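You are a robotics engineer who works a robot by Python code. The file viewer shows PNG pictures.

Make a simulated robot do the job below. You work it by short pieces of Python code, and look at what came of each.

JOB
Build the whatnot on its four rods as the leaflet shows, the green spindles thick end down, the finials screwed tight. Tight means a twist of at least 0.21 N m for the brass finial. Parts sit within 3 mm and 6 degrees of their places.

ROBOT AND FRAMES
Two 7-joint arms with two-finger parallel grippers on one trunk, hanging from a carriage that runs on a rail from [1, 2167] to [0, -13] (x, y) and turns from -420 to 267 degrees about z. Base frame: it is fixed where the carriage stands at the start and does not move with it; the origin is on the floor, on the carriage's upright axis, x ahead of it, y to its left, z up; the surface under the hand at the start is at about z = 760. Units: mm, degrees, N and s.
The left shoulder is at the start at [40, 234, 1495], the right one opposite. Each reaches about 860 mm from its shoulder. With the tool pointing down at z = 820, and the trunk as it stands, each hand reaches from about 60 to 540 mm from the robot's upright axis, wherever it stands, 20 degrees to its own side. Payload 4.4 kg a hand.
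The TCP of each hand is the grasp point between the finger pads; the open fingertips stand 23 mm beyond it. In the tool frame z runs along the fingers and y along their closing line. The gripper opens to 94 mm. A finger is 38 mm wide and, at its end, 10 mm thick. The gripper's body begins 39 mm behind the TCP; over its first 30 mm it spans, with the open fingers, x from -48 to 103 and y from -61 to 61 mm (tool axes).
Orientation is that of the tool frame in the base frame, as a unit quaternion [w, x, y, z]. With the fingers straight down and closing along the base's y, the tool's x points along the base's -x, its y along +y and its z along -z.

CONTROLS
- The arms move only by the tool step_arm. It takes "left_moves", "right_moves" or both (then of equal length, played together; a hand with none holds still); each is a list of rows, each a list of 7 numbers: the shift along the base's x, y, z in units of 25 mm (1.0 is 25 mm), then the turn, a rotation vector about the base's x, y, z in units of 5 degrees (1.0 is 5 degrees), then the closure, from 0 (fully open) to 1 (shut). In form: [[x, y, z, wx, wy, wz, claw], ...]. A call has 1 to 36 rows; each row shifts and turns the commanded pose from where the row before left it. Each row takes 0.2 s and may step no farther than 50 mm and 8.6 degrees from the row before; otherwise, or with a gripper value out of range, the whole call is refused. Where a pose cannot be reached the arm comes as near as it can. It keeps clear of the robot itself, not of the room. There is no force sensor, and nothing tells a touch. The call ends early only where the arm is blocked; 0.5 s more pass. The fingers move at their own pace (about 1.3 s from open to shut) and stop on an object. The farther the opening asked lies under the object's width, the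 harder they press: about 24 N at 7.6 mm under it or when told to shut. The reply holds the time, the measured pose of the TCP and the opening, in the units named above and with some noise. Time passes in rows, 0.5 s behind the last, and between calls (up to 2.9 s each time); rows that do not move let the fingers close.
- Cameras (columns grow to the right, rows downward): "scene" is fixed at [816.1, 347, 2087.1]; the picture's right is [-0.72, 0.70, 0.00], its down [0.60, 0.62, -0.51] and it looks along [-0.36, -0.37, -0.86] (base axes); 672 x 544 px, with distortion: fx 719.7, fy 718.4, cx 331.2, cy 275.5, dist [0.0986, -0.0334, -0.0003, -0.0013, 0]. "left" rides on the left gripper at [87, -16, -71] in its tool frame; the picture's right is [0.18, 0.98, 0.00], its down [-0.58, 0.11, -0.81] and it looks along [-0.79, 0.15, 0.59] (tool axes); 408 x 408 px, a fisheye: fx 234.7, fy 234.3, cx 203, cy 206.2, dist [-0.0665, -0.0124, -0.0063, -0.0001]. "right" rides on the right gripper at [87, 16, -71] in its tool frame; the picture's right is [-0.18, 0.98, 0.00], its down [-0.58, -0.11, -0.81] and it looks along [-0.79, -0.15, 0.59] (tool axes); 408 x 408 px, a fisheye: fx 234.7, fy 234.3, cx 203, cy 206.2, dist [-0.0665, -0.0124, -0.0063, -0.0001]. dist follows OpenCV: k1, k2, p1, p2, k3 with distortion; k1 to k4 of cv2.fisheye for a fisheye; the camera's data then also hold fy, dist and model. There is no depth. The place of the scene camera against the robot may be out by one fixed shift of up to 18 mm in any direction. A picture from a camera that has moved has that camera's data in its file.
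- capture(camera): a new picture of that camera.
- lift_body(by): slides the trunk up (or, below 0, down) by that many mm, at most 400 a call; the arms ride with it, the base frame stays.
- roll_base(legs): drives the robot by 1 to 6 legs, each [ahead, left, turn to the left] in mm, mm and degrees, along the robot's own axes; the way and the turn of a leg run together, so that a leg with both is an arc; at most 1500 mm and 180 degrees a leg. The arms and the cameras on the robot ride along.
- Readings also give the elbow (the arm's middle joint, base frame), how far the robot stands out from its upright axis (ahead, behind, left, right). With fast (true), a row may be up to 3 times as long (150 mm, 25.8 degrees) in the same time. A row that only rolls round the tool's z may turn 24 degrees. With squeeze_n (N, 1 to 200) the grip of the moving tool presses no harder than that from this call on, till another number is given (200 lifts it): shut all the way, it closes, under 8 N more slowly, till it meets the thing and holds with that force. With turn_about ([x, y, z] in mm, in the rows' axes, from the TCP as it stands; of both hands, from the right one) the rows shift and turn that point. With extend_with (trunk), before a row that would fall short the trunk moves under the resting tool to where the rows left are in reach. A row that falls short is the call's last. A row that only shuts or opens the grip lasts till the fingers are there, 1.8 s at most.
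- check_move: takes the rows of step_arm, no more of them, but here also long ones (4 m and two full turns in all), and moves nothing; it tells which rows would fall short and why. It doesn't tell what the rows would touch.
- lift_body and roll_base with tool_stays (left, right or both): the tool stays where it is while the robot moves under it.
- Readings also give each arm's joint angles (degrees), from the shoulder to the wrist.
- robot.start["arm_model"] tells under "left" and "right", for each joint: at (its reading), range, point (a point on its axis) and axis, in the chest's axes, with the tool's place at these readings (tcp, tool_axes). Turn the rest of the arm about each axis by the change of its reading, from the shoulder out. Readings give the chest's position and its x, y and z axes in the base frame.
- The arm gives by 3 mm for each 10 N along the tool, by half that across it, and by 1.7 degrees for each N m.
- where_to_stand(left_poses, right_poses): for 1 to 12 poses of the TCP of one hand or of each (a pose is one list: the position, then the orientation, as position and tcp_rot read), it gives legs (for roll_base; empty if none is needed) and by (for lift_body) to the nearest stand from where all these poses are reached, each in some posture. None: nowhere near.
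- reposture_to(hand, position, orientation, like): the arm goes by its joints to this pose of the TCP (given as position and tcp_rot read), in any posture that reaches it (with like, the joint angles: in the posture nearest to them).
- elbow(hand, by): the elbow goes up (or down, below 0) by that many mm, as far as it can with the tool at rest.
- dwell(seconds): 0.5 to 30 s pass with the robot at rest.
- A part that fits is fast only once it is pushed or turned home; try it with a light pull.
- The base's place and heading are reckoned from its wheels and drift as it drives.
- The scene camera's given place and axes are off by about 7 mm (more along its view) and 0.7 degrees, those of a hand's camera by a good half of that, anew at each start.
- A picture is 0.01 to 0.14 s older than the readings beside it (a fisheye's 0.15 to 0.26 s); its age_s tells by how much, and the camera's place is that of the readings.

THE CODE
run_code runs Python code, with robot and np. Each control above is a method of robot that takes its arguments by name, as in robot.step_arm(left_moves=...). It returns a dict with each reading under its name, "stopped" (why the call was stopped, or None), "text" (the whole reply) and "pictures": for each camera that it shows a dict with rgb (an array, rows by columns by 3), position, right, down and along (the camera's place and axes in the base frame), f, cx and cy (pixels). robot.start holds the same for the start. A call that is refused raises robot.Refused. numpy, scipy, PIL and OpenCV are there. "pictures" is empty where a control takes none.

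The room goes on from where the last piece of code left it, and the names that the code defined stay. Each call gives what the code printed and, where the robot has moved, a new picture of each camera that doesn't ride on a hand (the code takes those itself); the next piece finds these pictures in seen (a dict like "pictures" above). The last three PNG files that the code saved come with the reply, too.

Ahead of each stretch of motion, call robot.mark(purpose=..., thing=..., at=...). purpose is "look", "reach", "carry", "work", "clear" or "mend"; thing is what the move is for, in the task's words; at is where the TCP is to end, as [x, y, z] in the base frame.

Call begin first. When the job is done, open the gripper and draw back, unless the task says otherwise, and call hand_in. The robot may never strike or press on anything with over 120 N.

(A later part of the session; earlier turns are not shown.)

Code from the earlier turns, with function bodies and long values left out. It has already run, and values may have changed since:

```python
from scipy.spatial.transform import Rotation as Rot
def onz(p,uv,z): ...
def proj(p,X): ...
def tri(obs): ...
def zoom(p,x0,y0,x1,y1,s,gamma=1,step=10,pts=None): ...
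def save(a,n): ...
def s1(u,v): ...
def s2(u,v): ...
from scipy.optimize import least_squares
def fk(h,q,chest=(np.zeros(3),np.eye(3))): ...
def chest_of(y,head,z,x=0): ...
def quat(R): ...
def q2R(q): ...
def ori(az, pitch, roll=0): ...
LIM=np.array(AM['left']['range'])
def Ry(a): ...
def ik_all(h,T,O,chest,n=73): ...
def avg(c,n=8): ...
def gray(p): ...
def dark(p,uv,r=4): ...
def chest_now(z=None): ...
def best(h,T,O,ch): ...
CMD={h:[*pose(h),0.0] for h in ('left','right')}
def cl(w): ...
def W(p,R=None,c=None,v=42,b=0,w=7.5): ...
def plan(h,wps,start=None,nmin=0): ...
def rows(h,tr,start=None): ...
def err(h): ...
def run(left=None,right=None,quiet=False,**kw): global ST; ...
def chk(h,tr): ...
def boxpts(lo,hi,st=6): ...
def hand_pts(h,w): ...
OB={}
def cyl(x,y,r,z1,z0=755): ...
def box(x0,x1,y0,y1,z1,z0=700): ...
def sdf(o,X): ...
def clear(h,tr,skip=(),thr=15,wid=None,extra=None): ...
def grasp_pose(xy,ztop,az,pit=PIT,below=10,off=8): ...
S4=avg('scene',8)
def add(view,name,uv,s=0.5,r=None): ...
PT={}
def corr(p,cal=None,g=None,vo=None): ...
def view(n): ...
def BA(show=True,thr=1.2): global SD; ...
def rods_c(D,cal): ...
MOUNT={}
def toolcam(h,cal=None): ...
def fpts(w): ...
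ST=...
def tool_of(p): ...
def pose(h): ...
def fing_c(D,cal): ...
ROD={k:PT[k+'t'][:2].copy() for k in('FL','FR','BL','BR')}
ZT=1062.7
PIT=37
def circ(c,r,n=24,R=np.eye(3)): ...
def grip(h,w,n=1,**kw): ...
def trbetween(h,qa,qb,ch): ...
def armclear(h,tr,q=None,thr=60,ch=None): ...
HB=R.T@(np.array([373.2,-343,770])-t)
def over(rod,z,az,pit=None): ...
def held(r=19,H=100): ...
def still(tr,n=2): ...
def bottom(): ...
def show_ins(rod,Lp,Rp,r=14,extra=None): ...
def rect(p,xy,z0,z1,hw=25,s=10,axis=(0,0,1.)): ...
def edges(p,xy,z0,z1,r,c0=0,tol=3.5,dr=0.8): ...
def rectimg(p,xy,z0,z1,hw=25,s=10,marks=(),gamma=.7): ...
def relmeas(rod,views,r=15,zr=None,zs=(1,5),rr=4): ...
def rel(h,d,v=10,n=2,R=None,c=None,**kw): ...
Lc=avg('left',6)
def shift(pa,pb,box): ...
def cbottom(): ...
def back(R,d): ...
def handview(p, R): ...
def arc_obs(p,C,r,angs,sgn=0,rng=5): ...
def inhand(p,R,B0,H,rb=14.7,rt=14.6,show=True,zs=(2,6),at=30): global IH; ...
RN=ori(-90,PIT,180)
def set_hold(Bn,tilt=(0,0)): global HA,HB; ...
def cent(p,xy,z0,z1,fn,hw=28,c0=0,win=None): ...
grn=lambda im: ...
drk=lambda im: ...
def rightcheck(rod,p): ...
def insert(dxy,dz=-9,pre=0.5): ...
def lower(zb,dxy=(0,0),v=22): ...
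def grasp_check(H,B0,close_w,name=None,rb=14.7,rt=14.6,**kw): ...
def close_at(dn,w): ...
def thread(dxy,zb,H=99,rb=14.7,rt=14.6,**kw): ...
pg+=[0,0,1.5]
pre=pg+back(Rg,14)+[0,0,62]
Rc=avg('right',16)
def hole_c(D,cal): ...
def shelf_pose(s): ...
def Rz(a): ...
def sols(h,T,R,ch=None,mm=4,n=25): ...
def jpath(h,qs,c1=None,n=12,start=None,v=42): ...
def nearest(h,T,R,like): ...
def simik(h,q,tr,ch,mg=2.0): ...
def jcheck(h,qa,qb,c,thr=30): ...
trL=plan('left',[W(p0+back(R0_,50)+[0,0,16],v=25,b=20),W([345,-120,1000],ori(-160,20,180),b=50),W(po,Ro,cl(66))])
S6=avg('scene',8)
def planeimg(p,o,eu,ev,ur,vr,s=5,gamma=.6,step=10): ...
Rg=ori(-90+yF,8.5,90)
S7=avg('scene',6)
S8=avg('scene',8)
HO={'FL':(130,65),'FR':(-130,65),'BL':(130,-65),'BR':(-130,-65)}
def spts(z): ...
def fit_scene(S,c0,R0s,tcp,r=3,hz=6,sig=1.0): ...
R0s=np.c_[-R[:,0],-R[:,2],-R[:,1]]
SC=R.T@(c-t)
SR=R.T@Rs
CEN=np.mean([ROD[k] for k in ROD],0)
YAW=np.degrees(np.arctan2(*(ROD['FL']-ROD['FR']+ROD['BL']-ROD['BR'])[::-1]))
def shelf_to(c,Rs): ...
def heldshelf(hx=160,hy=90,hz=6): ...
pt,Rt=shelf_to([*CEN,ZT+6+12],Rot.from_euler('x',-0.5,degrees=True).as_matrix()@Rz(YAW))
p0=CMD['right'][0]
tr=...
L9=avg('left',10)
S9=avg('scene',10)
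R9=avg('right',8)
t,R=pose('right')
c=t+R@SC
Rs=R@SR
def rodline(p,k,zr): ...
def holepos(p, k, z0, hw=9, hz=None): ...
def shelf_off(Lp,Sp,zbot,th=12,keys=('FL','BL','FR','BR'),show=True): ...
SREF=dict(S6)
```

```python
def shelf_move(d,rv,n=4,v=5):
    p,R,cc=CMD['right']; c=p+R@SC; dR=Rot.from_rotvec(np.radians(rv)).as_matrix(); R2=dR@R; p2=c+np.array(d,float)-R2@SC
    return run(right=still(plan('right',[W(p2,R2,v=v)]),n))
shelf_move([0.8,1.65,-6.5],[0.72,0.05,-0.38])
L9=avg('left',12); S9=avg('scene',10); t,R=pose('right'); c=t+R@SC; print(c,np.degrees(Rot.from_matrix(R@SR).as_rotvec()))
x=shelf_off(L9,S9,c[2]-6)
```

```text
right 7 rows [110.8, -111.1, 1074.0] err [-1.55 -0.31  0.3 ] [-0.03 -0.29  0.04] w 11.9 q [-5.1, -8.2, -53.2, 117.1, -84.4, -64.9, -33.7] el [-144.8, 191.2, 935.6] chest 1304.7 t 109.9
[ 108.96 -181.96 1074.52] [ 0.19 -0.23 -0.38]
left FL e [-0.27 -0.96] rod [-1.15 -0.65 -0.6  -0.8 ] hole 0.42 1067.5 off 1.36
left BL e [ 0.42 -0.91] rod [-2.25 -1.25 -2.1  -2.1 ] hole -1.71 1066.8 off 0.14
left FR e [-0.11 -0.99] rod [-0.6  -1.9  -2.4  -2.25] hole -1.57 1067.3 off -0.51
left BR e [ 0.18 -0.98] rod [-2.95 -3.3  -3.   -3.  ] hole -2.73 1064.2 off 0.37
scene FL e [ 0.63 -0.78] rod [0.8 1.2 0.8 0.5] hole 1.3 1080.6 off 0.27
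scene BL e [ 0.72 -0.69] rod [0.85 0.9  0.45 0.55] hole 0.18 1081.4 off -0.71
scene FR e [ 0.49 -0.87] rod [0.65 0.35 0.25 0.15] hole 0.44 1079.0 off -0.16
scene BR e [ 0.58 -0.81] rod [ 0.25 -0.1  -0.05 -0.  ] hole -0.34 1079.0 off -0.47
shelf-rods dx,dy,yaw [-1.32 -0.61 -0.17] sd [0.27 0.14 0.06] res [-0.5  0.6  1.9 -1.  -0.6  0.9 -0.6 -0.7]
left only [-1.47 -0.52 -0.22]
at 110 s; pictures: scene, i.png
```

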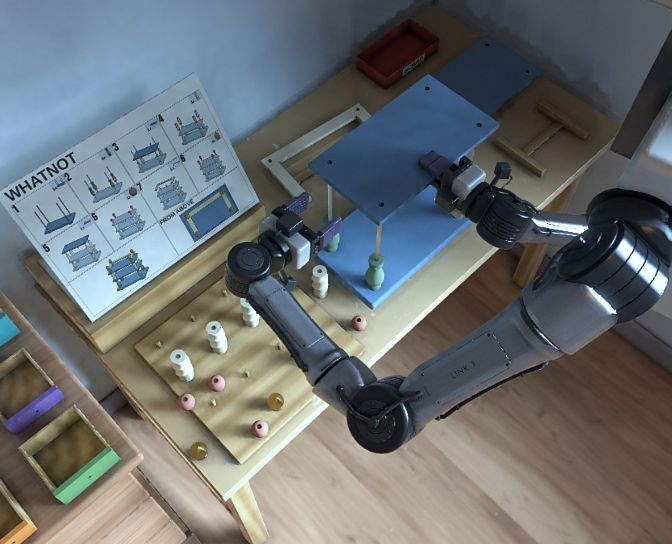

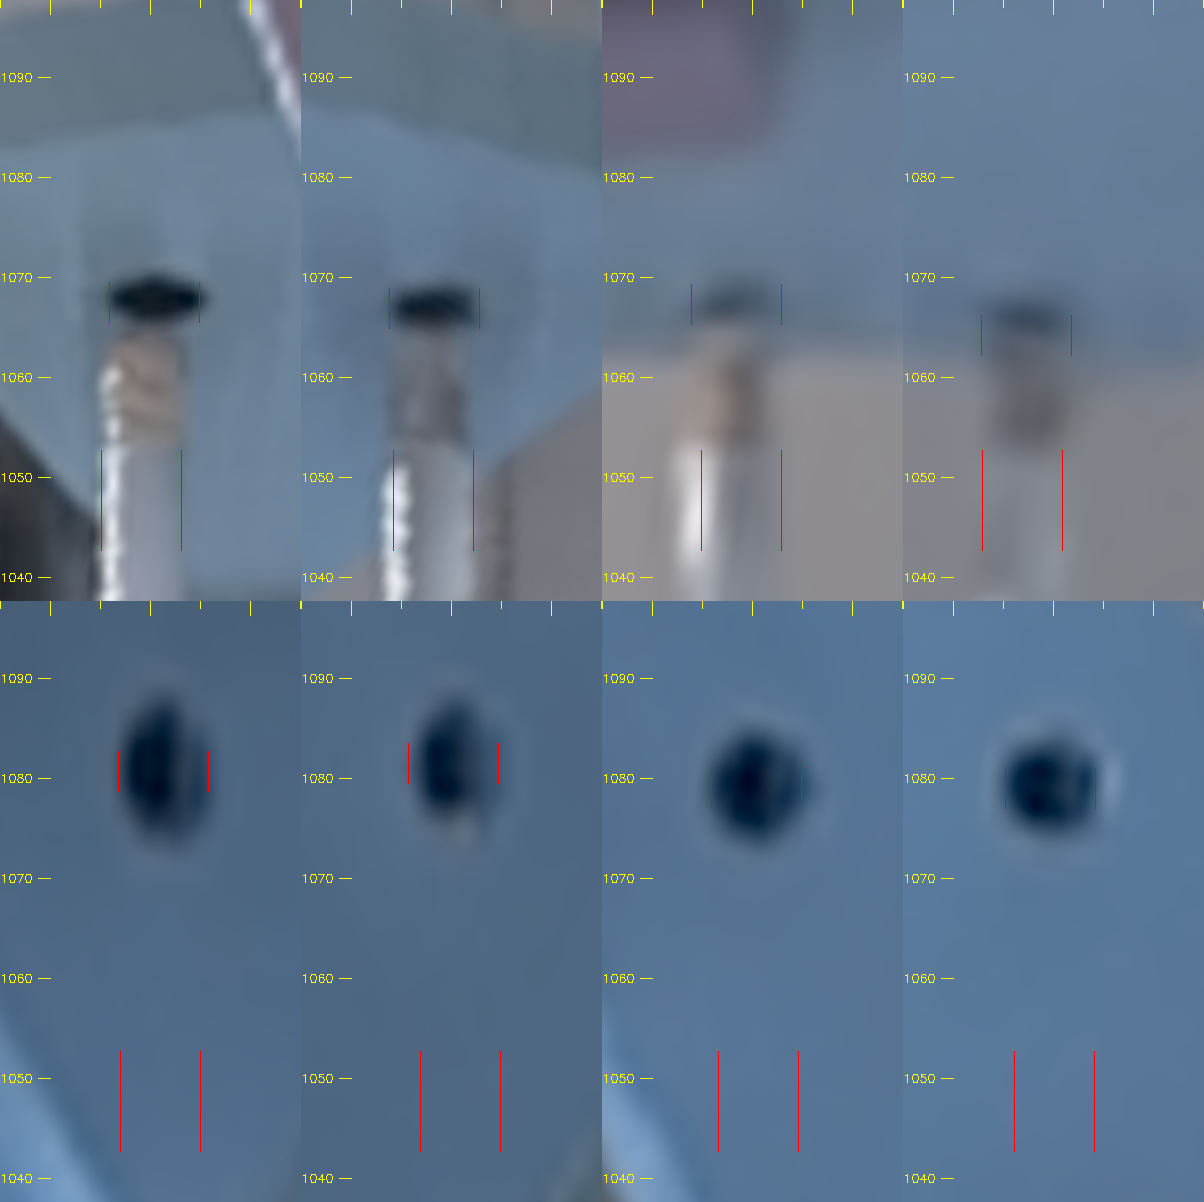

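```python
def shelf_insert(d,rv,dz=-11):
    p,R,cc=CMD['right']; c=p+R@SC; R2=Rot.from_rotvec(np.radians(rv)).as_matrix()@R; p2=c+np.array([*d,0])-R2@SC
    tr=[(p2+[0,0,z],R2,cc) for z in [-.3,-1.2,*np.linspace(-3,dz,4)]]
    return run(right=still(tr,3))
shelf_insert([0.8,0.6],[-0.25,0.2,0.14])
L9=avg('left',8); S9=avg('scene',6); R10=avg('right',6); t,R=pose('right'); c=t+R@SC; print(c,np.degrees(Rot.from_matrix(R@SR).as_rotvec()),shift(R9,R10,(95,20,200,100)))
x=shelf_off(L9,S9,c[2]-6)
```

```text
right 9 rows [110.2, -111.3, 1061.7] err [-0.68  0.45  0.15] [ 0.08 -0.19 -0.09] w 11.9 q [-5.4, -7.4, -53.2, 115.7, -85.4, -64.7, -31.5] el [-152.7, 193.1, 937.6] chest 1304.7 t 111.8
[ 110.47 -180.6  1063.25] [ 0.05  0.07 -0.37] (array([-0.01, -0.43], dtype=float32), 0.98)
left FL e [-0.27 -0.96] rod [ 0.2  -0.7  -0.65 -0.75] hole 0.46 1052.8 off 0.65
left BL e [ 0.42 -0.91] rod [-2.3 -1.3 -2.2 -2.1] hole -1.64 1053.1 off 0.28
left FR e [-0.11 -0.99] rod [-0.6  -2.35 -2.7  -2.25] hole -1.4 1054.7 off 0.03
left BR e [ 0.18 -0.98] rod [-2.  -1.4 -3.  -3.1] hole -2.37 1054.4 off -0.55
scene FL e [ 0.63 -0.78] rod [0.8 1.2 0.8 0.5] hole 1.51 1066.7 off 0.51
scene BL e [ 0.72 -0.69] rod [0.85 0.9  0.45 0.55] hole 0.8 1067.2 off -0.06
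scene FR e [ 0.49 -0.87] rod [0.65 0.35 0.25 0.15] hole -0.52 1067.1 off -1.08
scene BR e [ 0.58 -0.81] rod [ 0.25 -0.1  -0.05 -0.  ] hole -0.32 1067.4 off -0.43
shelf-rods dx,dy,yaw [-0.48 -0.13 -0.22] sd [0.27 0.14 0.06] res [ 0.1 -0.1 -0.8  0.1 -0.5 -0.1  1.8 -0.9]
left only [-0.48 -0.2  -0.18]
at 112 s; pictures: scene, i.png
```

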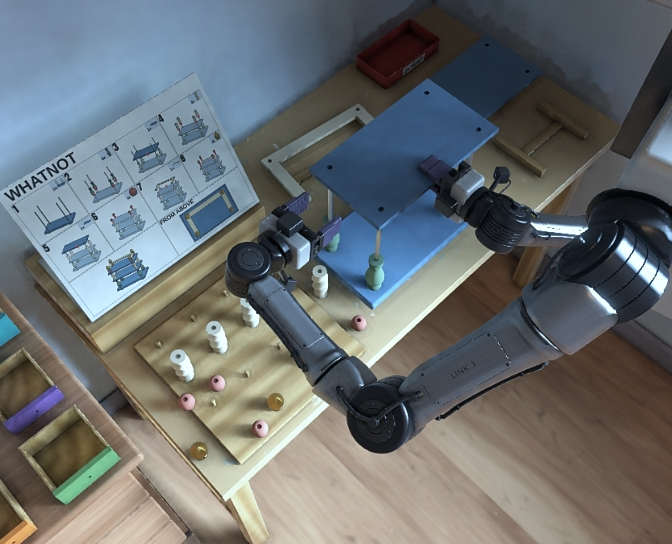

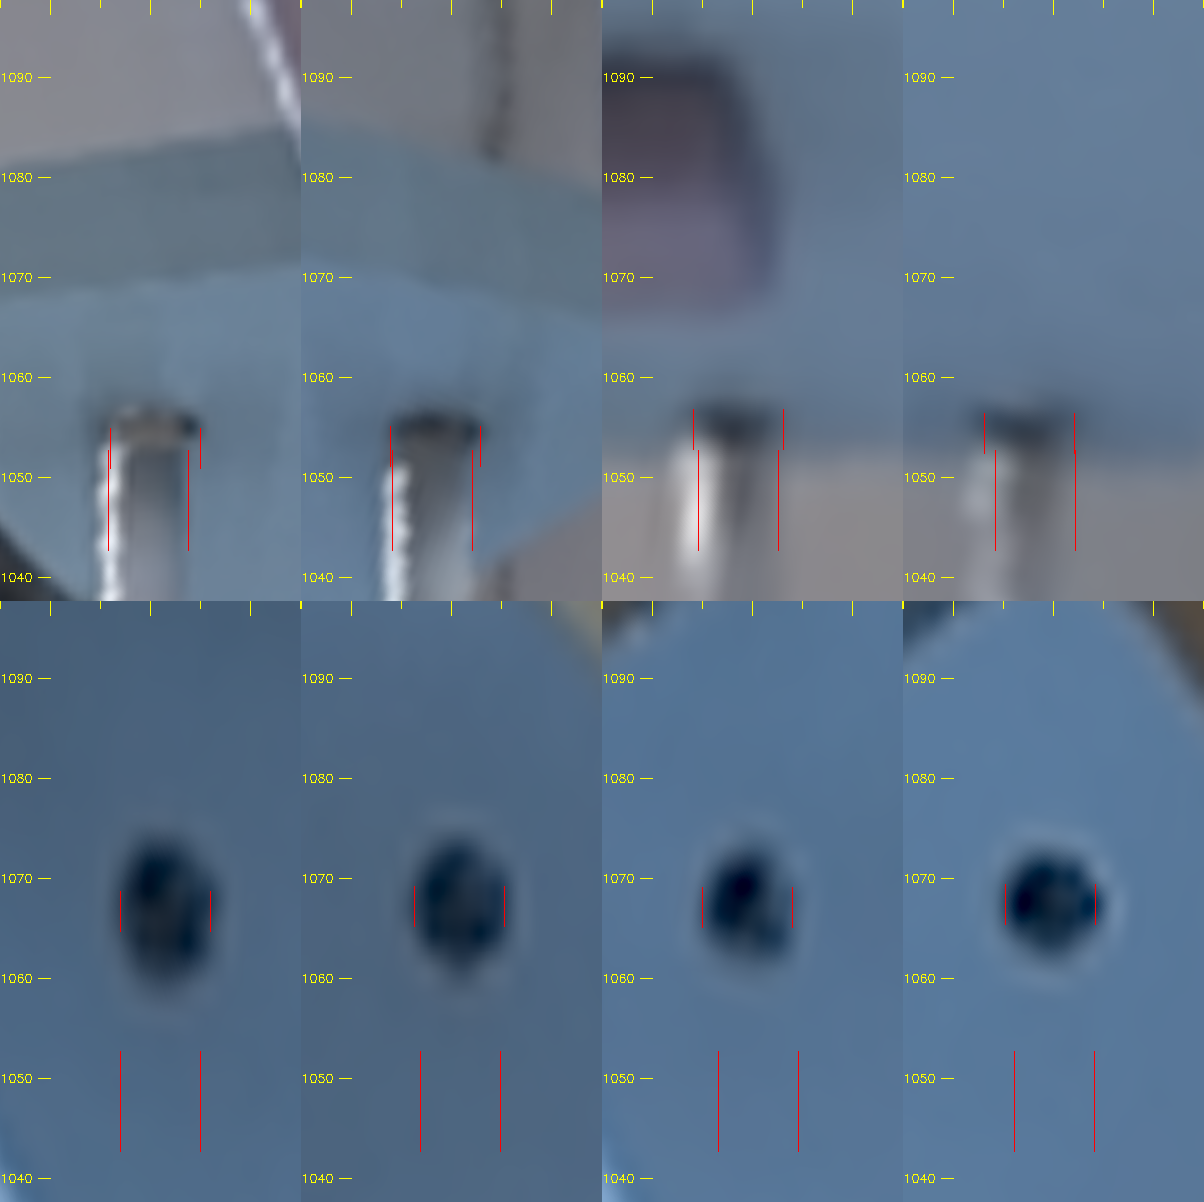

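```python
def shelf_lower(zbot,d=(0,0),rv=(0,0,0),v=16,th=6):
    p,R,cc=CMD['right']; c=p+R@SC; R2=Rot.from_rotvec(np.radians(rv)).as_matrix()@R; p2=c+np.array([*d,0])-R2@SC; dz=zbot+th-c[2]
    tr=plan('right',[W(p2+[0,0,-10],R2,v=8),W(p2+[0,0,dz+10],v=v),W(p2+[0,0,dz],v=5)]) if dz<-30 else plan('right',[W(p2+[0,0,dz],R2,v=6)])
    armclear('right',tr); return run(right=still(tr,2))
SHELF1=(CMD['right'][0]+CMD['right'][1]@SC,CMD['right'][1]@SR); print(SHELF1[0],np.degrees(Rot.from_matrix(SHELF1[1]).as_rotvec()))
shelf_lower(902,(0.3,0),(0,0,0.15))
S10=avg('scene',8); R11=avg('right',6); t,R=pose('right'); c=t+R@SC; print(c,np.degrees(Rot.from_matrix(R@SR).as_rotvec()),shift(R9,R11,(95,20,200,100)))
print('rod tips',shift(S4,S10,(418,88,434,104)),shift(S4,S10,(470,124,486,140)),shift(S6,S10,(355,290,388,312)))
save(zoom(R11,60,0,408,260,3,.7,step=20),'r.png'); save(zoom(S10,290,110,520,320,5,.7),'s.png')
```

```text
[ 111.26 -181.05 1063.2 ] [-0.03  0.25 -0.28]
arm: {} margins [ 60.  16.  93.  29.  70.  49. 141.] end q [ -4.  -2. -54.  92. -94. -66.  -2.] elbow [-184.  184.  931.]
right 15 rows [112.6, -110.3, 905.1] err [-0.31 -0.44 -1.28] [-0.06 -0.19 -0.25] w 11.9 q [-4.3, -2.0, -54.0, 91.9, -94.3, -66.6, -1.3] el [-186.3, 180.7, 931.6] chest 1305.2 t 114.9
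[ 110.94 -181.49  906.79] [-0.09  0.07 -0.38] (array([ -3.15, -10.86], dtype=float32), 0.99)
rod tips (array([ 0.18, -0.45], dtype=float32), 0.89) (array([ 0.35, -0.19], dtype=float32), 0.91) (array([0.09, 0.  ], dtype=float32), 0.98)
at 115 s; pictures: scene, r.png, s.png
```

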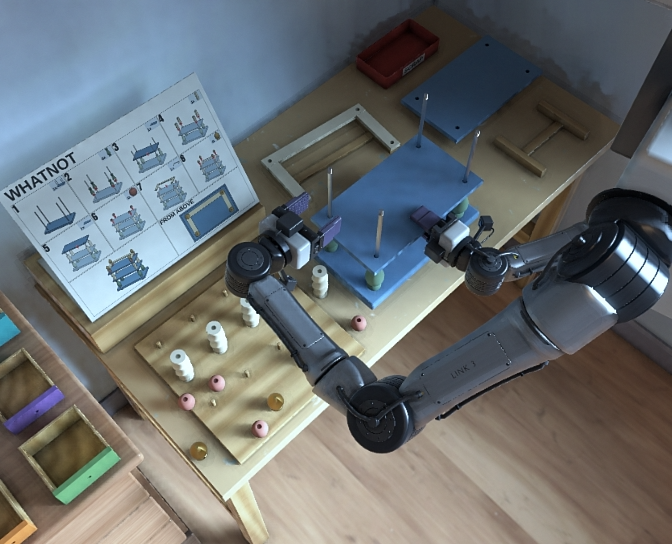

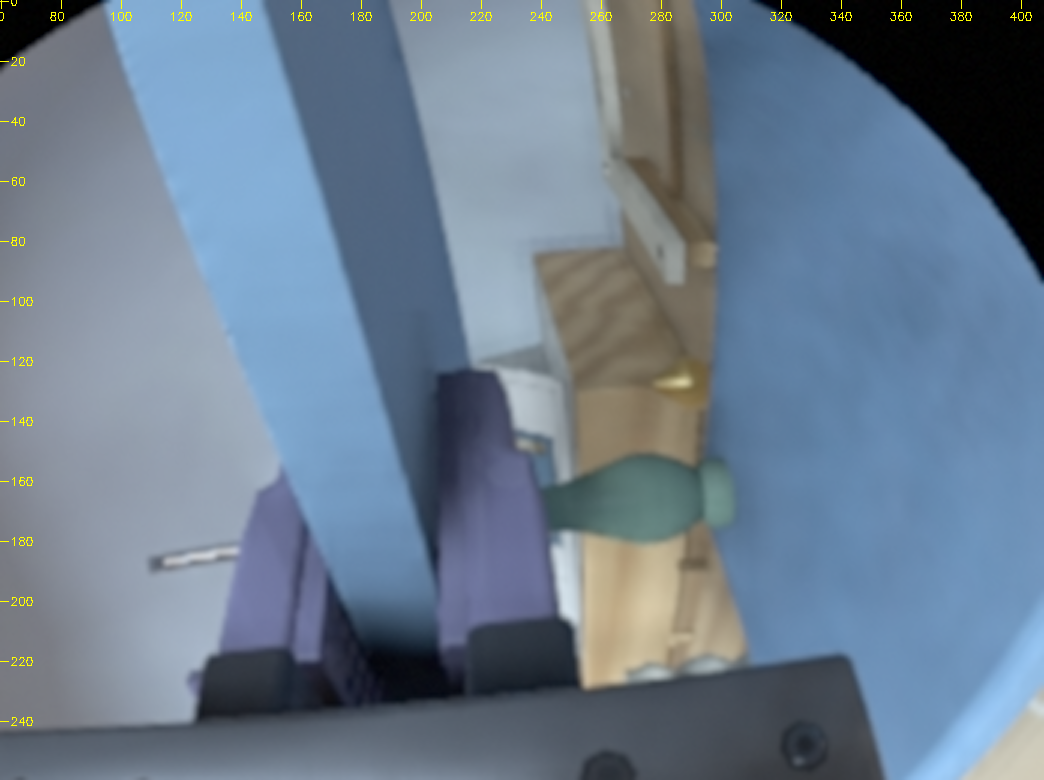

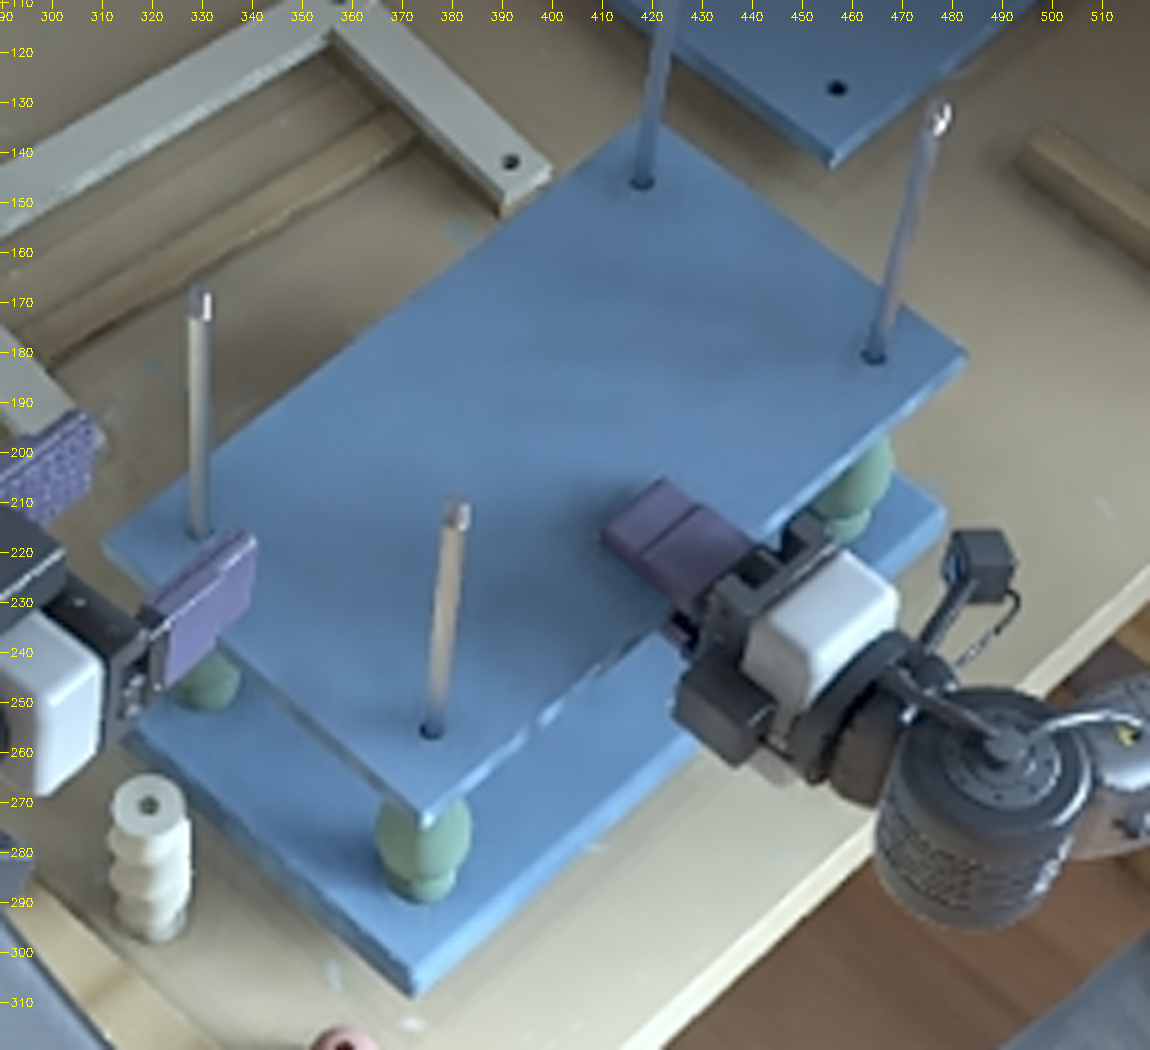

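```python
OB['shelf1']=box(-51,271,-274,-92,913,900)
def camview(h,p,R):
    cam=dict(L9 if h=='left' else R9); cam['position']=p+R@MOUNT[h][0]; cam['right'],cam['down'],cam['along']=MOUNT[h][1]@R.T; return corr(cam)
p0,R0_,_=CMD['right']; stR=(p0,R0_,cl(34))
pr=np.array([-150,5,1000.]); Rr=ori(-76,-4,90)
trR=plan('right',[W(p0+[0,62,0],v=22,b=18),W([-20,0,930],b=50),W(pr,Rr,cl(90))],start=stR); q=armclear('right',trR); clear('right',[stR]+trR,thr=20); print(proj(camview('right',pr,Rr),[[*ROD[k],ZT] for k in ROD]))
w1=tri([(view('R0'),(323.8,50.3)),(corr(S10),dark(S10,(319.3,270.5),3))]); print(w1); PT['w1']=w1[0]; OB['w1']=cyl(*PT['w1'][:2],17,851)
for k in ('w2','w3','w4'): print(k,PT[k])
for k,top in [('w1',850),('w2',860),('w3',860),('w4',860)]:
    for az in (-150,-135,-120,-105,-90,-75,-60):
        p,R=grasp_pose(PT[k][:2],top,az,PIT,9,9); print(k,az,end=' '); clear('left',[(p,R,cl(56))],skip=[(k,'fing'),(k,'rail')],thr=16)
```

```text
arm: {('wall', 'fore'): (-10, 10), ('wall', 'elb'): (-38, 10), ('wall', 'up'): (-23, 10)} margins [ 37.  21.  88.   7.  65.  44. 162.] end q [-29.  49. -55. 137. -98. -66.  10.] elbow [-503.  219. 1062.]
clear: {('shelf1', 'fing'): (8.8, 2)}
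[[209.75 216.83]
 [174.02 148.46]
 [209.98 166.44]
 [181.74  85.25]]
(array([ 317.98, -198.26,  849.81]), [0.6, 0.6])
w2 [ 469.39 -244.46  859.85]
w3 [ 553.9  -244.36  859.84]
w4 [ 638.65 -244.44  859.88]
w1 -150 clear: {('f2', 'cam'): (1.0, 0)}
w1 -135 clear: {('f2', 'cam'): (11.7, 0)}
w1 -120 clear: {('base', 'fing'): (15.7, 0)}
w1 -105 clear: {('base', 'fing'): (15.4, 0), ('shelf1', 'rail'): (10.0, 0), ('shelf1', 'palm'): (10.0, 0), ('b1', 'cam'): (12.4, 0)}
w1 -90 clear: {('base', 'fing'): (15.4, 0), ('shelf1', 'fing'): (15.7, 0), ('gFL', 'rail'): (14.2, 0), ('shelf1', 'rail'): (6.5, 0), ('gFL', 'palm'): (11.3, 0), ('shelf1', 'palm'): (-1.0, 0), ('b1', 'cam'): (9.4, 0), ('base', 'cam'): (2.7, 0), ('shelf1', 'wrist'): (7.0, 0)}
w1 -75 clear: {('base', 'fing'): (15.4, 0), ('shelf1', 'fing'): (14.9, 0), ('shelf1', 'rail'): (6.5, 0), ('FL', 'palm'): (3.3, 0), ('gFL', 'palm'): (-11.7, 0), ('shelf1', 'palm'): (-6.4, 0), ('shelf1', 'box'): (10.0, 0), ('base', 'cam'): (-2.2, 0), ('gFL', 'cam'): (5.2, 0), ('shelf1', 'cam'): (7.9, 0), ('FL', 'wrist'): (8.6, 0), ('gFL', 'wrist'): (3.1, 0), ('shelf1', 'wrist'): (-6.2, 0)}
w1 -60 clear: {('base', 'fing'): (15.7, 0), ('shelf1', 'fing'): (14.9, 0), ('shelf1', 'rail'): (6.5, 0), ('FL', 'palm'): (9.4, 0), ('gFL', 'palm'): (-5.6, 0), ('shelf1', 'palm'): (-6.4, 0), ('shelf1', 'box'): (-0.8, 0), ('FL', 'cam'): (-3.9, 0), ('base', 'cam'): (-6.6, 0), ('gFL', 'cam'): (-18.9, 0), ('shelf1', 'cam'): (-2.7, 0), ('FL', 'wrist'): (-1.8, 0), ('gFL', 'wrist'): (-8.5, 0), ('shelf1', 'wrist'): (-6.2, 0)}
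w2 -150 clear: {('w3', 'fing'): (7.9, 0), ('w3', 'rail'): (7.8, 0), ('w3', 'palm'): (8.8, 0), ('b2', 'cam'): (12.8, 0)}
w2 -135 clear: {('w3', 'fing'): (5.5, 0), ('w3', 'rail'): (4.4, 0), ('w3', 'palm'): (8.8, 0)}
w2 -120 clear: {('w3', 'fing'): (14.0, 0), ('w3', 'rail'): (7.6, 0)}
w2 -105 clear: {('f2', 'cam'): (6.5, 0)}
w2 -90 clear: {('f2', 'cam'): (-7.2, 0)}
w2 -75 clear: {('f2', 'cam'): (5.4, 0)}
w2 -60 clear: {}
w3 -150 clear: {('w4', 'fing'): (7.8, 0), ('w4', 'rail'): (7.8, 0), ('w4', 'palm'): (8.8, 0), ('b4', 'cam'): (11.1, 0)}
w3 -135 clear: {('w4', 'fing'): (5.5, 0), ('w4', 'rail'): (4.4, 0), ('w4', 'palm'): (8.8, 0)}
w3 -120 clear: {('w4', 'fing'): (14.1, 0), ('w4', 'rail'): (7.7, 0)}
w3 -105 clear: {('f3', 'cam'): (8.8, 0)}
w3 -90 clear: {('f3', 'cam'): (9.2, 0)}
w3 -75 clear: {}
w3 -60 clear: {('w2', 'fing'): (14.0, 0), ('w2', 'rail'): (7.6, 0)}
w4 -150 clear: {}
w4 -135 clear: {('f4', 'cam'): (7.2, 0)}
w4 -120 clear: {('f4', 'cam'): (3.7, 0)}
w4 -105 clear: {}
w4 -90 clear: {}
w4 -75 clear: {}
w4 -60 clear: {('w3', 'fing'): (14.3, 0), ('w3', 'rail'): (7.8, 0)}
at 115 s; pictures: none, as the robot has not moved
```

```python
def armsim(h,tr,q=None):
    import io,contextlib
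    with contextlib.redirect_stdout(io.StringIO()) as f: o=simik(h,q or ST[h+'_joint angles'],tr,chest_now())
    Q=np.array([a[0] for a in o]); E=np.array([a[1][3] for a in o]); return Q,E,np.minimum(Q-LIM[:,0],LIM[:,1]-Q).min(0),'short' in f.getvalue()
cB,yB=shelf_pose('sB'); gB=cB+Rz(yB)@[0,68,0]; gB[2]=812; print(gB,yB)
for pr,az,pit,via in [([-150,5,960],-80,-10,[-20,10,910]),([-150,60,960],-82,-10,[0,50,910]),([-110,40,950],-85,-12,[20,40,906]),([-150,80,1000],-85,-5,[20,90,906]),([-170,-60,930],-70,-18,[-60,-10,905]),([-200,-110,940],-62,-18,[-90,-5,900]),([-120,0,930],-84,-20,[0,0,906])]:
    Rr=ori(az,pit,90); trR=plan('right',[W(p0+[0,62,0],v=22,b=18),W(via,b=50),W(pr,Rr,cl(90))],start=stR); Q,E,m,sh=armsim('right',trR)
    t2=plan('right',[W([-300,-120,900],ori(-88,5,90),b=60),W(gB+[0,70,15],ori(-90,10,90))],start=trR[-1]); Q2,E2,m2,sh2=armsim('right',t2,list(Q[-1]))
    print(pr,'minx',E[:,0].min().round(),E[-1].round(),m.round(),sh,'| next',E2[:,0].min().round(),m2.round(),sh2); print('   ',proj(camview('right',np.array(pr,float),Rr),[[*ROD[k],ZT] for k in ROD]).round().tolist())
```

```text
[-339.82 -275.63  812.  ] -0.40716424115720057
[-150, 5, 960] minx -481.0 [-481.  221. 1039.] [ 40.  21.  88.  18.  58.  43. 154.] False | next -537.0 [ 40.  69.  92.  18.  61.  43. 132.] False
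    [[202.0, 226.0], [159.0, 155.0], [209.0, 177.0], [178.0, 95.0]]
[-150, 60, 960] minx -478.0 [-478.  245. 1043.] [ 36.  21.  84.  19.  51.  36. 155.] False | next -539.0 [ 37.  68.  87.  18.  54.  36. 131.] False
    [[205.0, 211.0], [169.0, 131.0], [211.0, 166.0], [186.0, 84.0]]
[-110, 40, 950] minx -434.0 [-434.  247. 1007.] [ 41.  21.  84.  23.  52.  37. 158.] False | next -538.0 [ 41.  60.  87.  21.  55.  37. 132.] False
    [[198.0, 219.0], [155.0, 126.0], [208.0, 171.0], [180.0, 79.0]]
[-150, 80, 1000] minx -483.0 [-483.  263. 1054.] [ 32.  21.  81.  10.  53.  35. 164.] False | next -542.0 [ 33.  68.  85.  10.  56.  35. 131.] False
    [[213.0, 215.0], [185.0, 131.0], [215.0, 172.0], [194.0, 88.0]]
[-170, -60, 930] minx -493.0 [-493.  165. 1046.] [ 45.  21.  89.  27.  52.  44. 135.] False | next -536.0 [ 45.  73.  93.  27.  56.  47. 132.] False
    [[203.0, 219.0], [148.0, 174.0], [215.0, 167.0], [175.0, 99.0]]
[-200, -110, 940] minx -519.0 [-519.  129. 1079.] [ 43.  21.  89.  26.  52.  44. 122.] False | next -537.0 [ 46.  78.  95.  28.  55.  50. 124.] False
    [[211.0, 217.0], [159.0, 199.0], [220.0, 165.0], [178.0, 115.0]]
[-120, 0, 930] minx -431.0 [-431.  218.  998.] [ 46.  21.  88.  31.  48.  36. 149.] False | next -537.0 [ 44.  61.  90.  26.  52.  37. 132.] False
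    [[199.0, 227.0], [151.0, 142.0], [216.0, 179.0], [187.0, 87.0]]
at 115 s; pictures: none, as the robot has not moved
```

```python
pr=np.array([-75,70,950.]); Rr=ori(-78,-12,90)
trR=plan('right',[W(p0+[0,62,0],v=22,b=18),W([30,50,908],b=50),W(pr,Rr,cl(90))],start=stR); Q,E,m,sh=armsim('right',trR); print(E[:,0].min(),m,proj(camview('right',pr,Rr),[[*ROD[k],ZT] for k in ROD]).round().tolist())
assert E[:,0].min()>-410
clear('right',[stR]+trR,thr=20)
pg,Rg=grasp_pose(PT['w1'][:2],850,-124,PIT,9,9); pg+=[0,0,1.2]; pre=pg+back(Rg,18)+[0,0,55]
trL=plan('left',[W([372,-170,1000],ori(-140,25,180),cl(56),b=50),W(pre,Rg,v=30,b=12),W(pg+back(Rg,4)+[0,0,22],v=20,b=10),W(pg,v=12)]); armclear('left',trL); clear('left',trL,thr=22)
```

```text
-423.3744476051295 [ 42.03  20.94  79.41  24.65  48.09  39.41 158.91] [[198.0, 177.0], [149.0, 77.0], [207.0, 130.0], [174.0, 38.0]]
Traceback (most recent call last):
  File "code71", line 4, in <module>
    assert E[:,0].min()>-410
           ^^^^^^^^^^^^^^^^^
AssertionError
at 115 s; pictures: none, as the robot has not moved
```

```python
pr=np.array([-66,60,945.]); Rr=ori(-85,-12,90)
trR=plan('right',[W(p0+[0,62,0],v=22,b=18),W([30,40,908],b=50),W(pr,Rr,cl(90))],start=stR); Q,E,m,sh=armsim('right',trR); print(E[:,0].min(),m,proj(camview('right',pr,Rr),[[*ROD[k],ZT] for k in ROD]).round().tolist())
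assert E[:,0].min()>-410
clear('right',[stR]+trR,thr=20)
pg,Rg=grasp_pose(PT['w1'][:2],850,-124,PIT,9,9); pg+=[0,0,1.2]; pre=pg+back(Rg,18)+[0,0,55]
trL=plan('left',[W([372,-170,1000],ori(-140,25,180),cl(56),b=50),W(pre,Rg,v=30,b=12),W(pg+back(Rg,4)+[0,0,22],v=20,b=10),W(pg,v=12)]); armclear('left',trL); clear('left',trL,thr=22)
```

```text
-395.3568609643168 [ 41.78  20.94  81.88  27.17  48.78  36.53 161.28] [[193.0, 200.0], [145.0, 92.0], [204.0, 153.0], [174.0, 55.0]]
clear: {('shelf1', 'fing'): (8.8, 0)}
arm: {} margins [ 80.  65. 105.  39.  37.  36.  92.] end q [ 15.  43. -42.  94.  64. -28. -27.] elbow [ 490.  216. 1031.]
clear: {('shelf1', 'fing'): (11.7, 9), ('w1', 'fing'): (11.0, 10), ('shelf1', 'rail'): (21.1, 11), ('base', 'fing'): (17.2, 13)}
at 115 s; pictures: none, as the robot has not moved
```

```python
robot.mark(purpose='clear',thing='first shelf',at=list(pr))
grip('right',34)
robot.mark(purpose='reach',thing='first white spindle',at=list(pg))
run(left=still(trL,3),right=trR)
Lg=avg('left',4); R12=avg('right',8); S11=avg('scene',6)
Bn=inhand(Lg,RN,[0,-7,-87],90,15,15); t,R=tool_of(Lg); print('part at',t+R@RN.T@Bn)
save(np.hstack([IH,zoom(Lg,100,0,340,225,4,.7)]),'i.png'); save(zoom(R12,60,0,348,260,4,.7,step=20,pts=proj(corr(R12),[[*ROD[k],ZT] for k in ROD])),'r.png')
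```

```text
right 1 rows [111.5, -110.6, 908.3] err [-1.75 -0.16  0.29] [ 0.08 -0.08  0.17] w 33.8 q [-4.4, -1.7, -54.1, 92.4, -94.1, -66.1, -1.5] el [-187.6, 181.9, 930.8] chest 1305.2 t 115.9
left 17 rows [323.7, -193.4, 846.0] err [-0.95 -1.37 -1.14] [-0.18  0.07 -0.3 ] w 56.5 q [14.4, 41.6, -40.6, 93.4, 65.1, -28.9, -29.4] el [486.5, 216.3, 1026.2] chest 1304.7 t 119.4
right 17 rows [-68.2, 59.4, 946.5] err [-2.16 -1.4   3.35] [ 0.06  0.14 -0.07] w 90.0 q [-24.2, 28.5, -65.1, 117.3, -115.0, -78.5, 10.6] el [-399.3, 259.2, 989.5] chest 1304.7 t 119.4
inhand [ -1.53  -8.63 -86.59] r 14.3 rms 0.39
part at [ 314.81 -200.21  759.9 ]
at 119 s; pictures: scene, i.png, r.png
```

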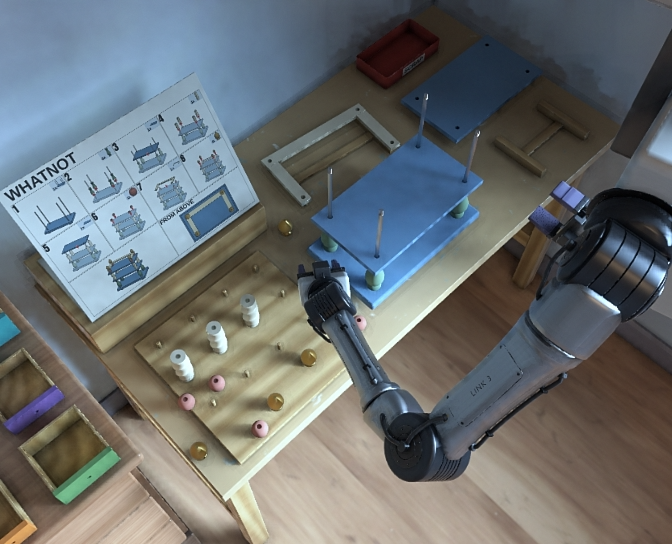

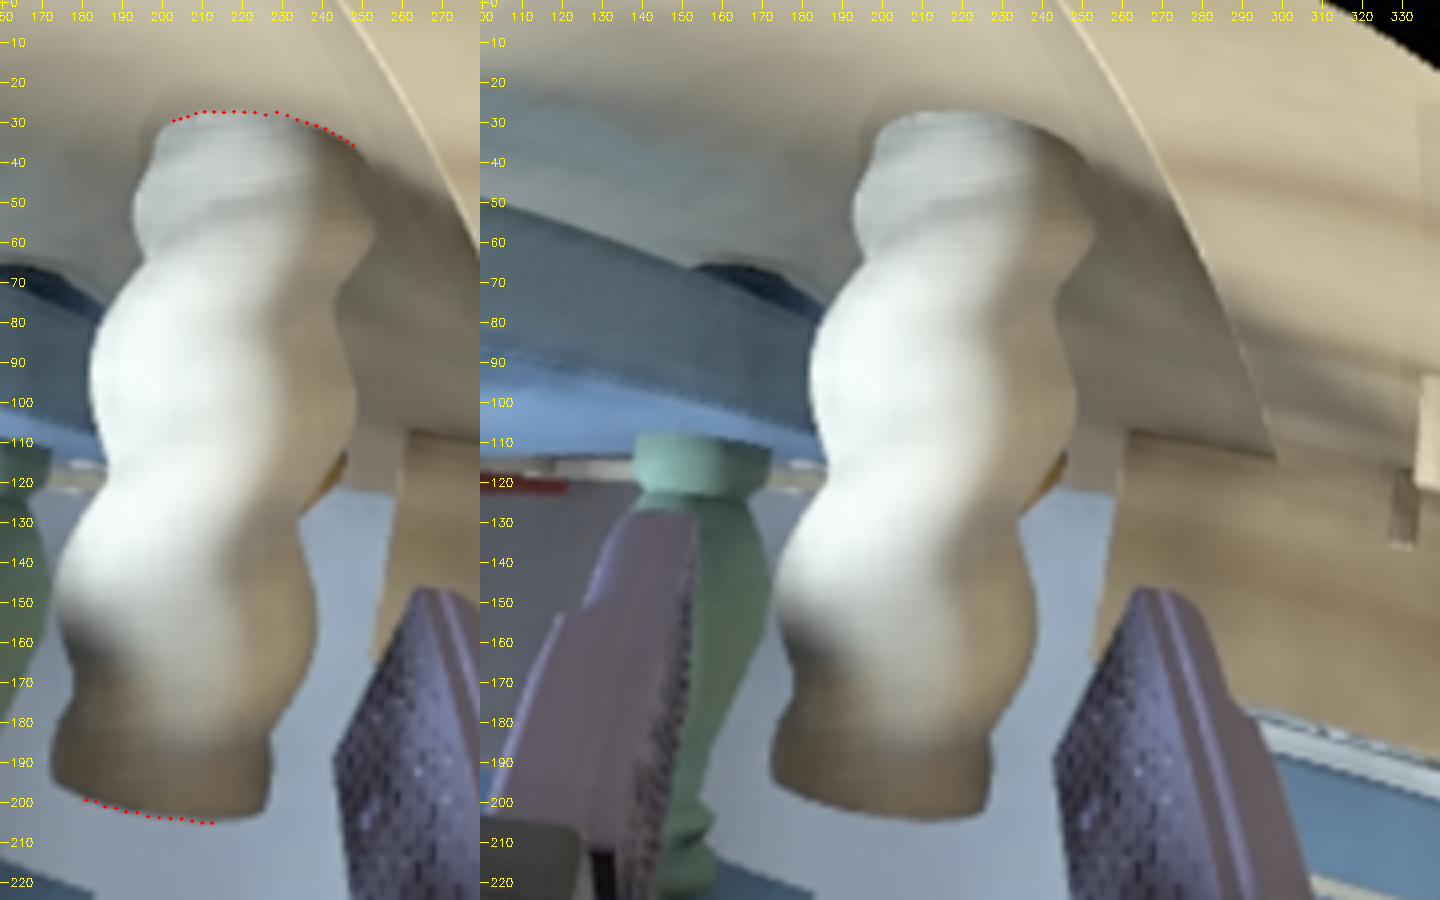

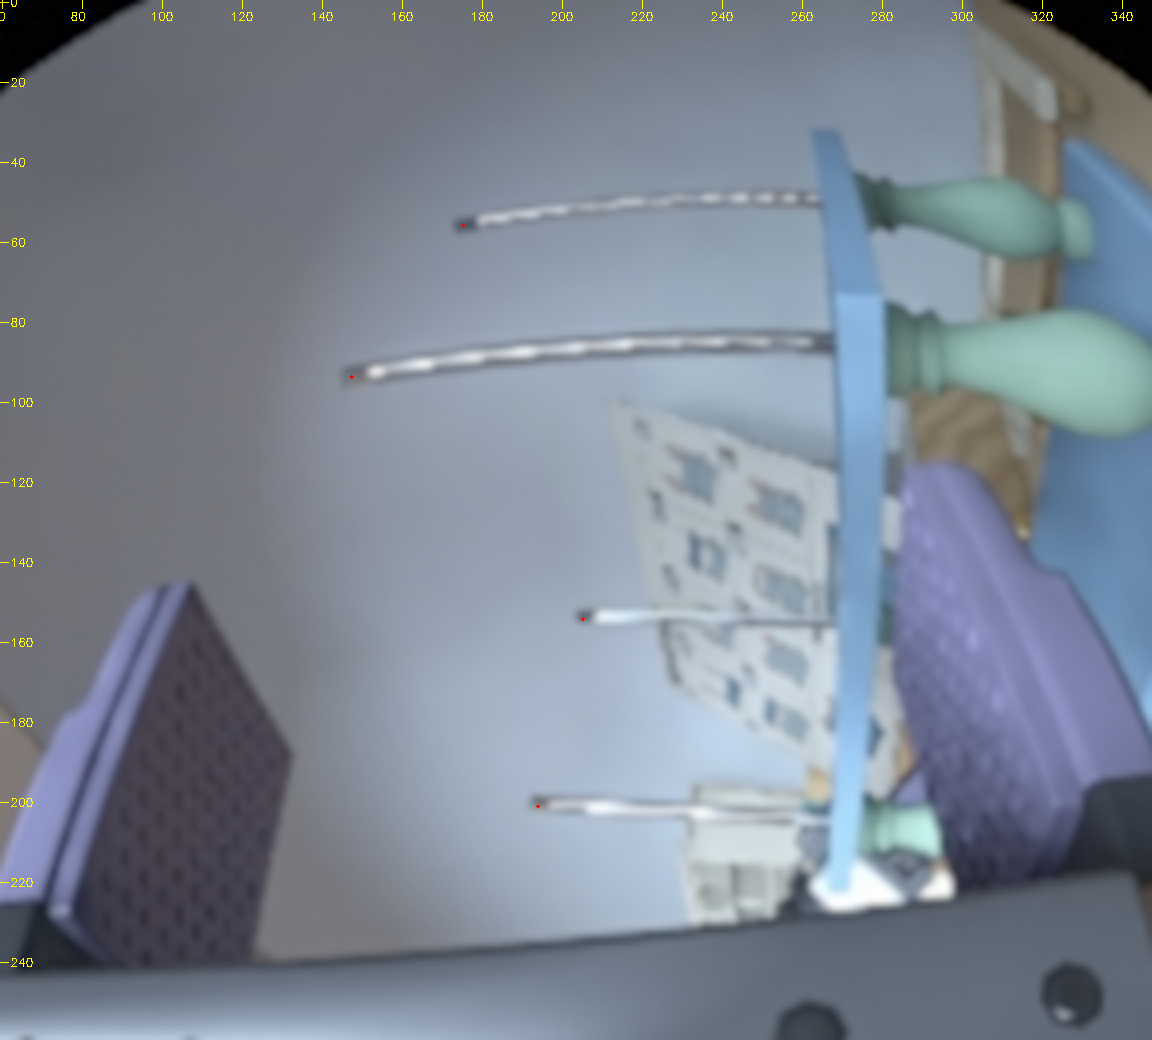

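```python
RREF=R12
close_at([-1.3,0,0],20)
WH=dict(H=90,rb=14.4,rt=14.4,zs=(0.5,3))
Lh=avg('left',3); t,R=tool_of(Lh); tl=(RN@R.T@[0,0,57.3])[1]
set_hold(inhand(Lh,RN,Bn+[1.3,0,0],**WH),(0,tl)); print(tl); save(IH,'i.png')
del OB['w1']; p0=CMD['left'][0]
CMDROD={'BR':np.array([-20.4,-247.9]),'BL':np.array([238.3,-248.8]),'FR':np.array([-21.2,-118.75]),'FL':np.array([239.2,-117.8])}
ZS1=912.5
az=-130; tgt=CMDROD['BR']; pt,Rt=over(tgt,ZT+5.5,az)
tr=plan('left',[W(p0+[1,1,25],v=14),W(p0+[8,0,150],v=38,b=45),W([305,-235,pt[2]+28],ori(-126,PIT,180),b=55),W(pt+[16,6,22],Rt,b=18),W(pt,v=12)])
dn=plan('left',[W(over(tgt,ZS1+1,az)[0])],start=tr[-1])
print(len(tr)); q=armclear('left',tr); armclear('left',dn,q); clear('left',tr,wid=30,extra=held(17,90),thr=20); clear('left',dn,wid=56,thr=25)
```

```text
left 2 rows [322.2, -192.7, 844.4] err [-0.49 -1.33 -1.9 ] [-0.1   0.05  0.03] w 30.4 q [14.2, 41.3, -40.5, 93.4, 64.2, -28.9, -28.8] el [482.4, 219.1, 1028.6] chest 1304.7 t 120.5
inhand [ -0.48  -7.23 -85.46] r 13.9 rms 0.38
-0.11257328275137664
20
arm: {('FL', 'fore'): (42, 19), ('FL', 'elb'): (49, 19)} margins [ 80.  30.  91.  22.  99.  35. 146.] end q [ 50.   7. -56. 112.  32. -77.  25.] elbow [ 319.  -25. 1077.]
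arm: {('FL', 'fore'): (29, 2), ('FL', 'elb'): (56, 0), ('FR', 'fore'): (52, 4)} margins [103.  31.  84.  32. 133.  40. 148.] end q [ 37.  10. -63. 103.  22. -58.  21.] elbow [ 327.   39. 1016.]
clear: {('base', 'part'): (17.8, 0), ('board', 'part'): (8.3, 0), ('table', 'part'): (9.0, 0), ('shelf1', 'rail'): (19.3, 0), ('shelf1', 'fing'): (15.0, 2), ('BR', 'part'): (13.6, 18)}
clear: {('BR', 'fing'): (23.7, 1), ('BR', 'rail'): (23.4, 4), ('BR', 'box'): (13.6, 4)}
at 121 s; pictures: scene, i.png
```

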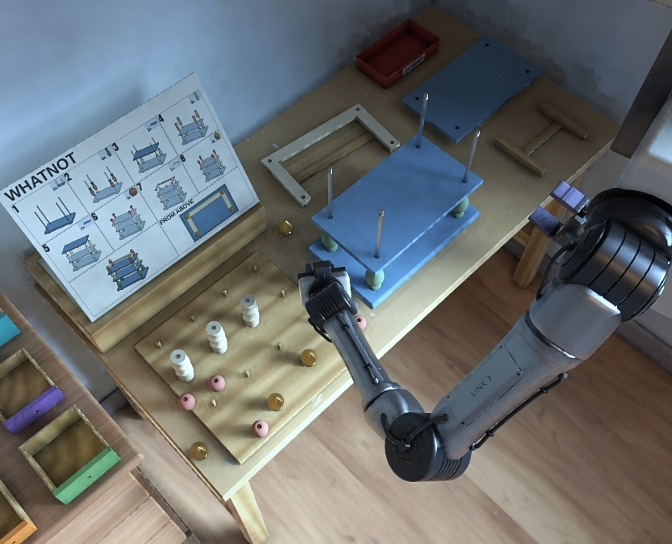

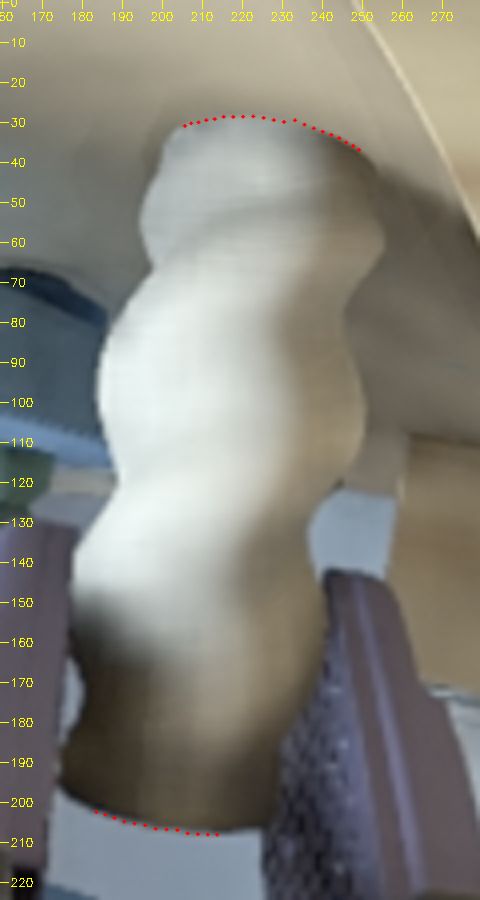

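```python
robot.mark(purpose='carry',thing='first white spindle',at=list(over(tgt,ZS1,az)[0]))
run(left=still(tr,3))
def wmeas(rod):
    global Lc,Rc
    Lc=avg('left',6); Rc=avg('right',14)
    Bn=inhand(Lc,RN,RN@HB,**WH); set_hold(Bn,(0,tl)); print(bottom()[0],cbottom(),'prior offset',cbottom()[:2]-CMDROD[rod],bottom()[0][:2]-CMDROD[rod])
    d=relmeas(rod,[Lc,Rc],r=14.3,zs=(0.5,3),zr=(1044,1050)); print('right rod',edges(Rc,ROD[rod],1000,1050,4.3,dr=1.2)[:2],cent(Rc,ROD[rod],1054,1061,drk,win=9)); return d
d=wmeas('BR')
```

```text
left 23 rows [-15.2, -243.3, 1152.0] err [-0.45 -0.72 -0.99] [-0.15  0.19  0.16] w 30.4 q [49.7, 7.1, -56.5, 112.3, 31.7, -76.8, 25.0] el [318.2, -23.9, 1077.2] chest 1304.7 t 125.2
inhand [  0.14  -6.96 -85.48] r 14.7 rms 0.16
[ -20.46 -249.05 1067.21] [ -19.75 -248.09 1068.18] prior offset [ 0.65 -0.19] [-0.06 -1.15]
left e [ 0.85 -0.52] rod -0.85 4.15 part 0.36 14.6 pred part 0.36 => part-rod 1.21
right e [0.94 0.34] rod -1.3 3.2 part 1.82 13.5 pred part -0.38 => part-rod 3.12
part-rod xy [2.62 1.94] rod shift [-1.24 -0.39]
right rod (0.7499999999999849, 3.6499999999999977) 0.92
at 125 s; pictures: scene, i.png
```

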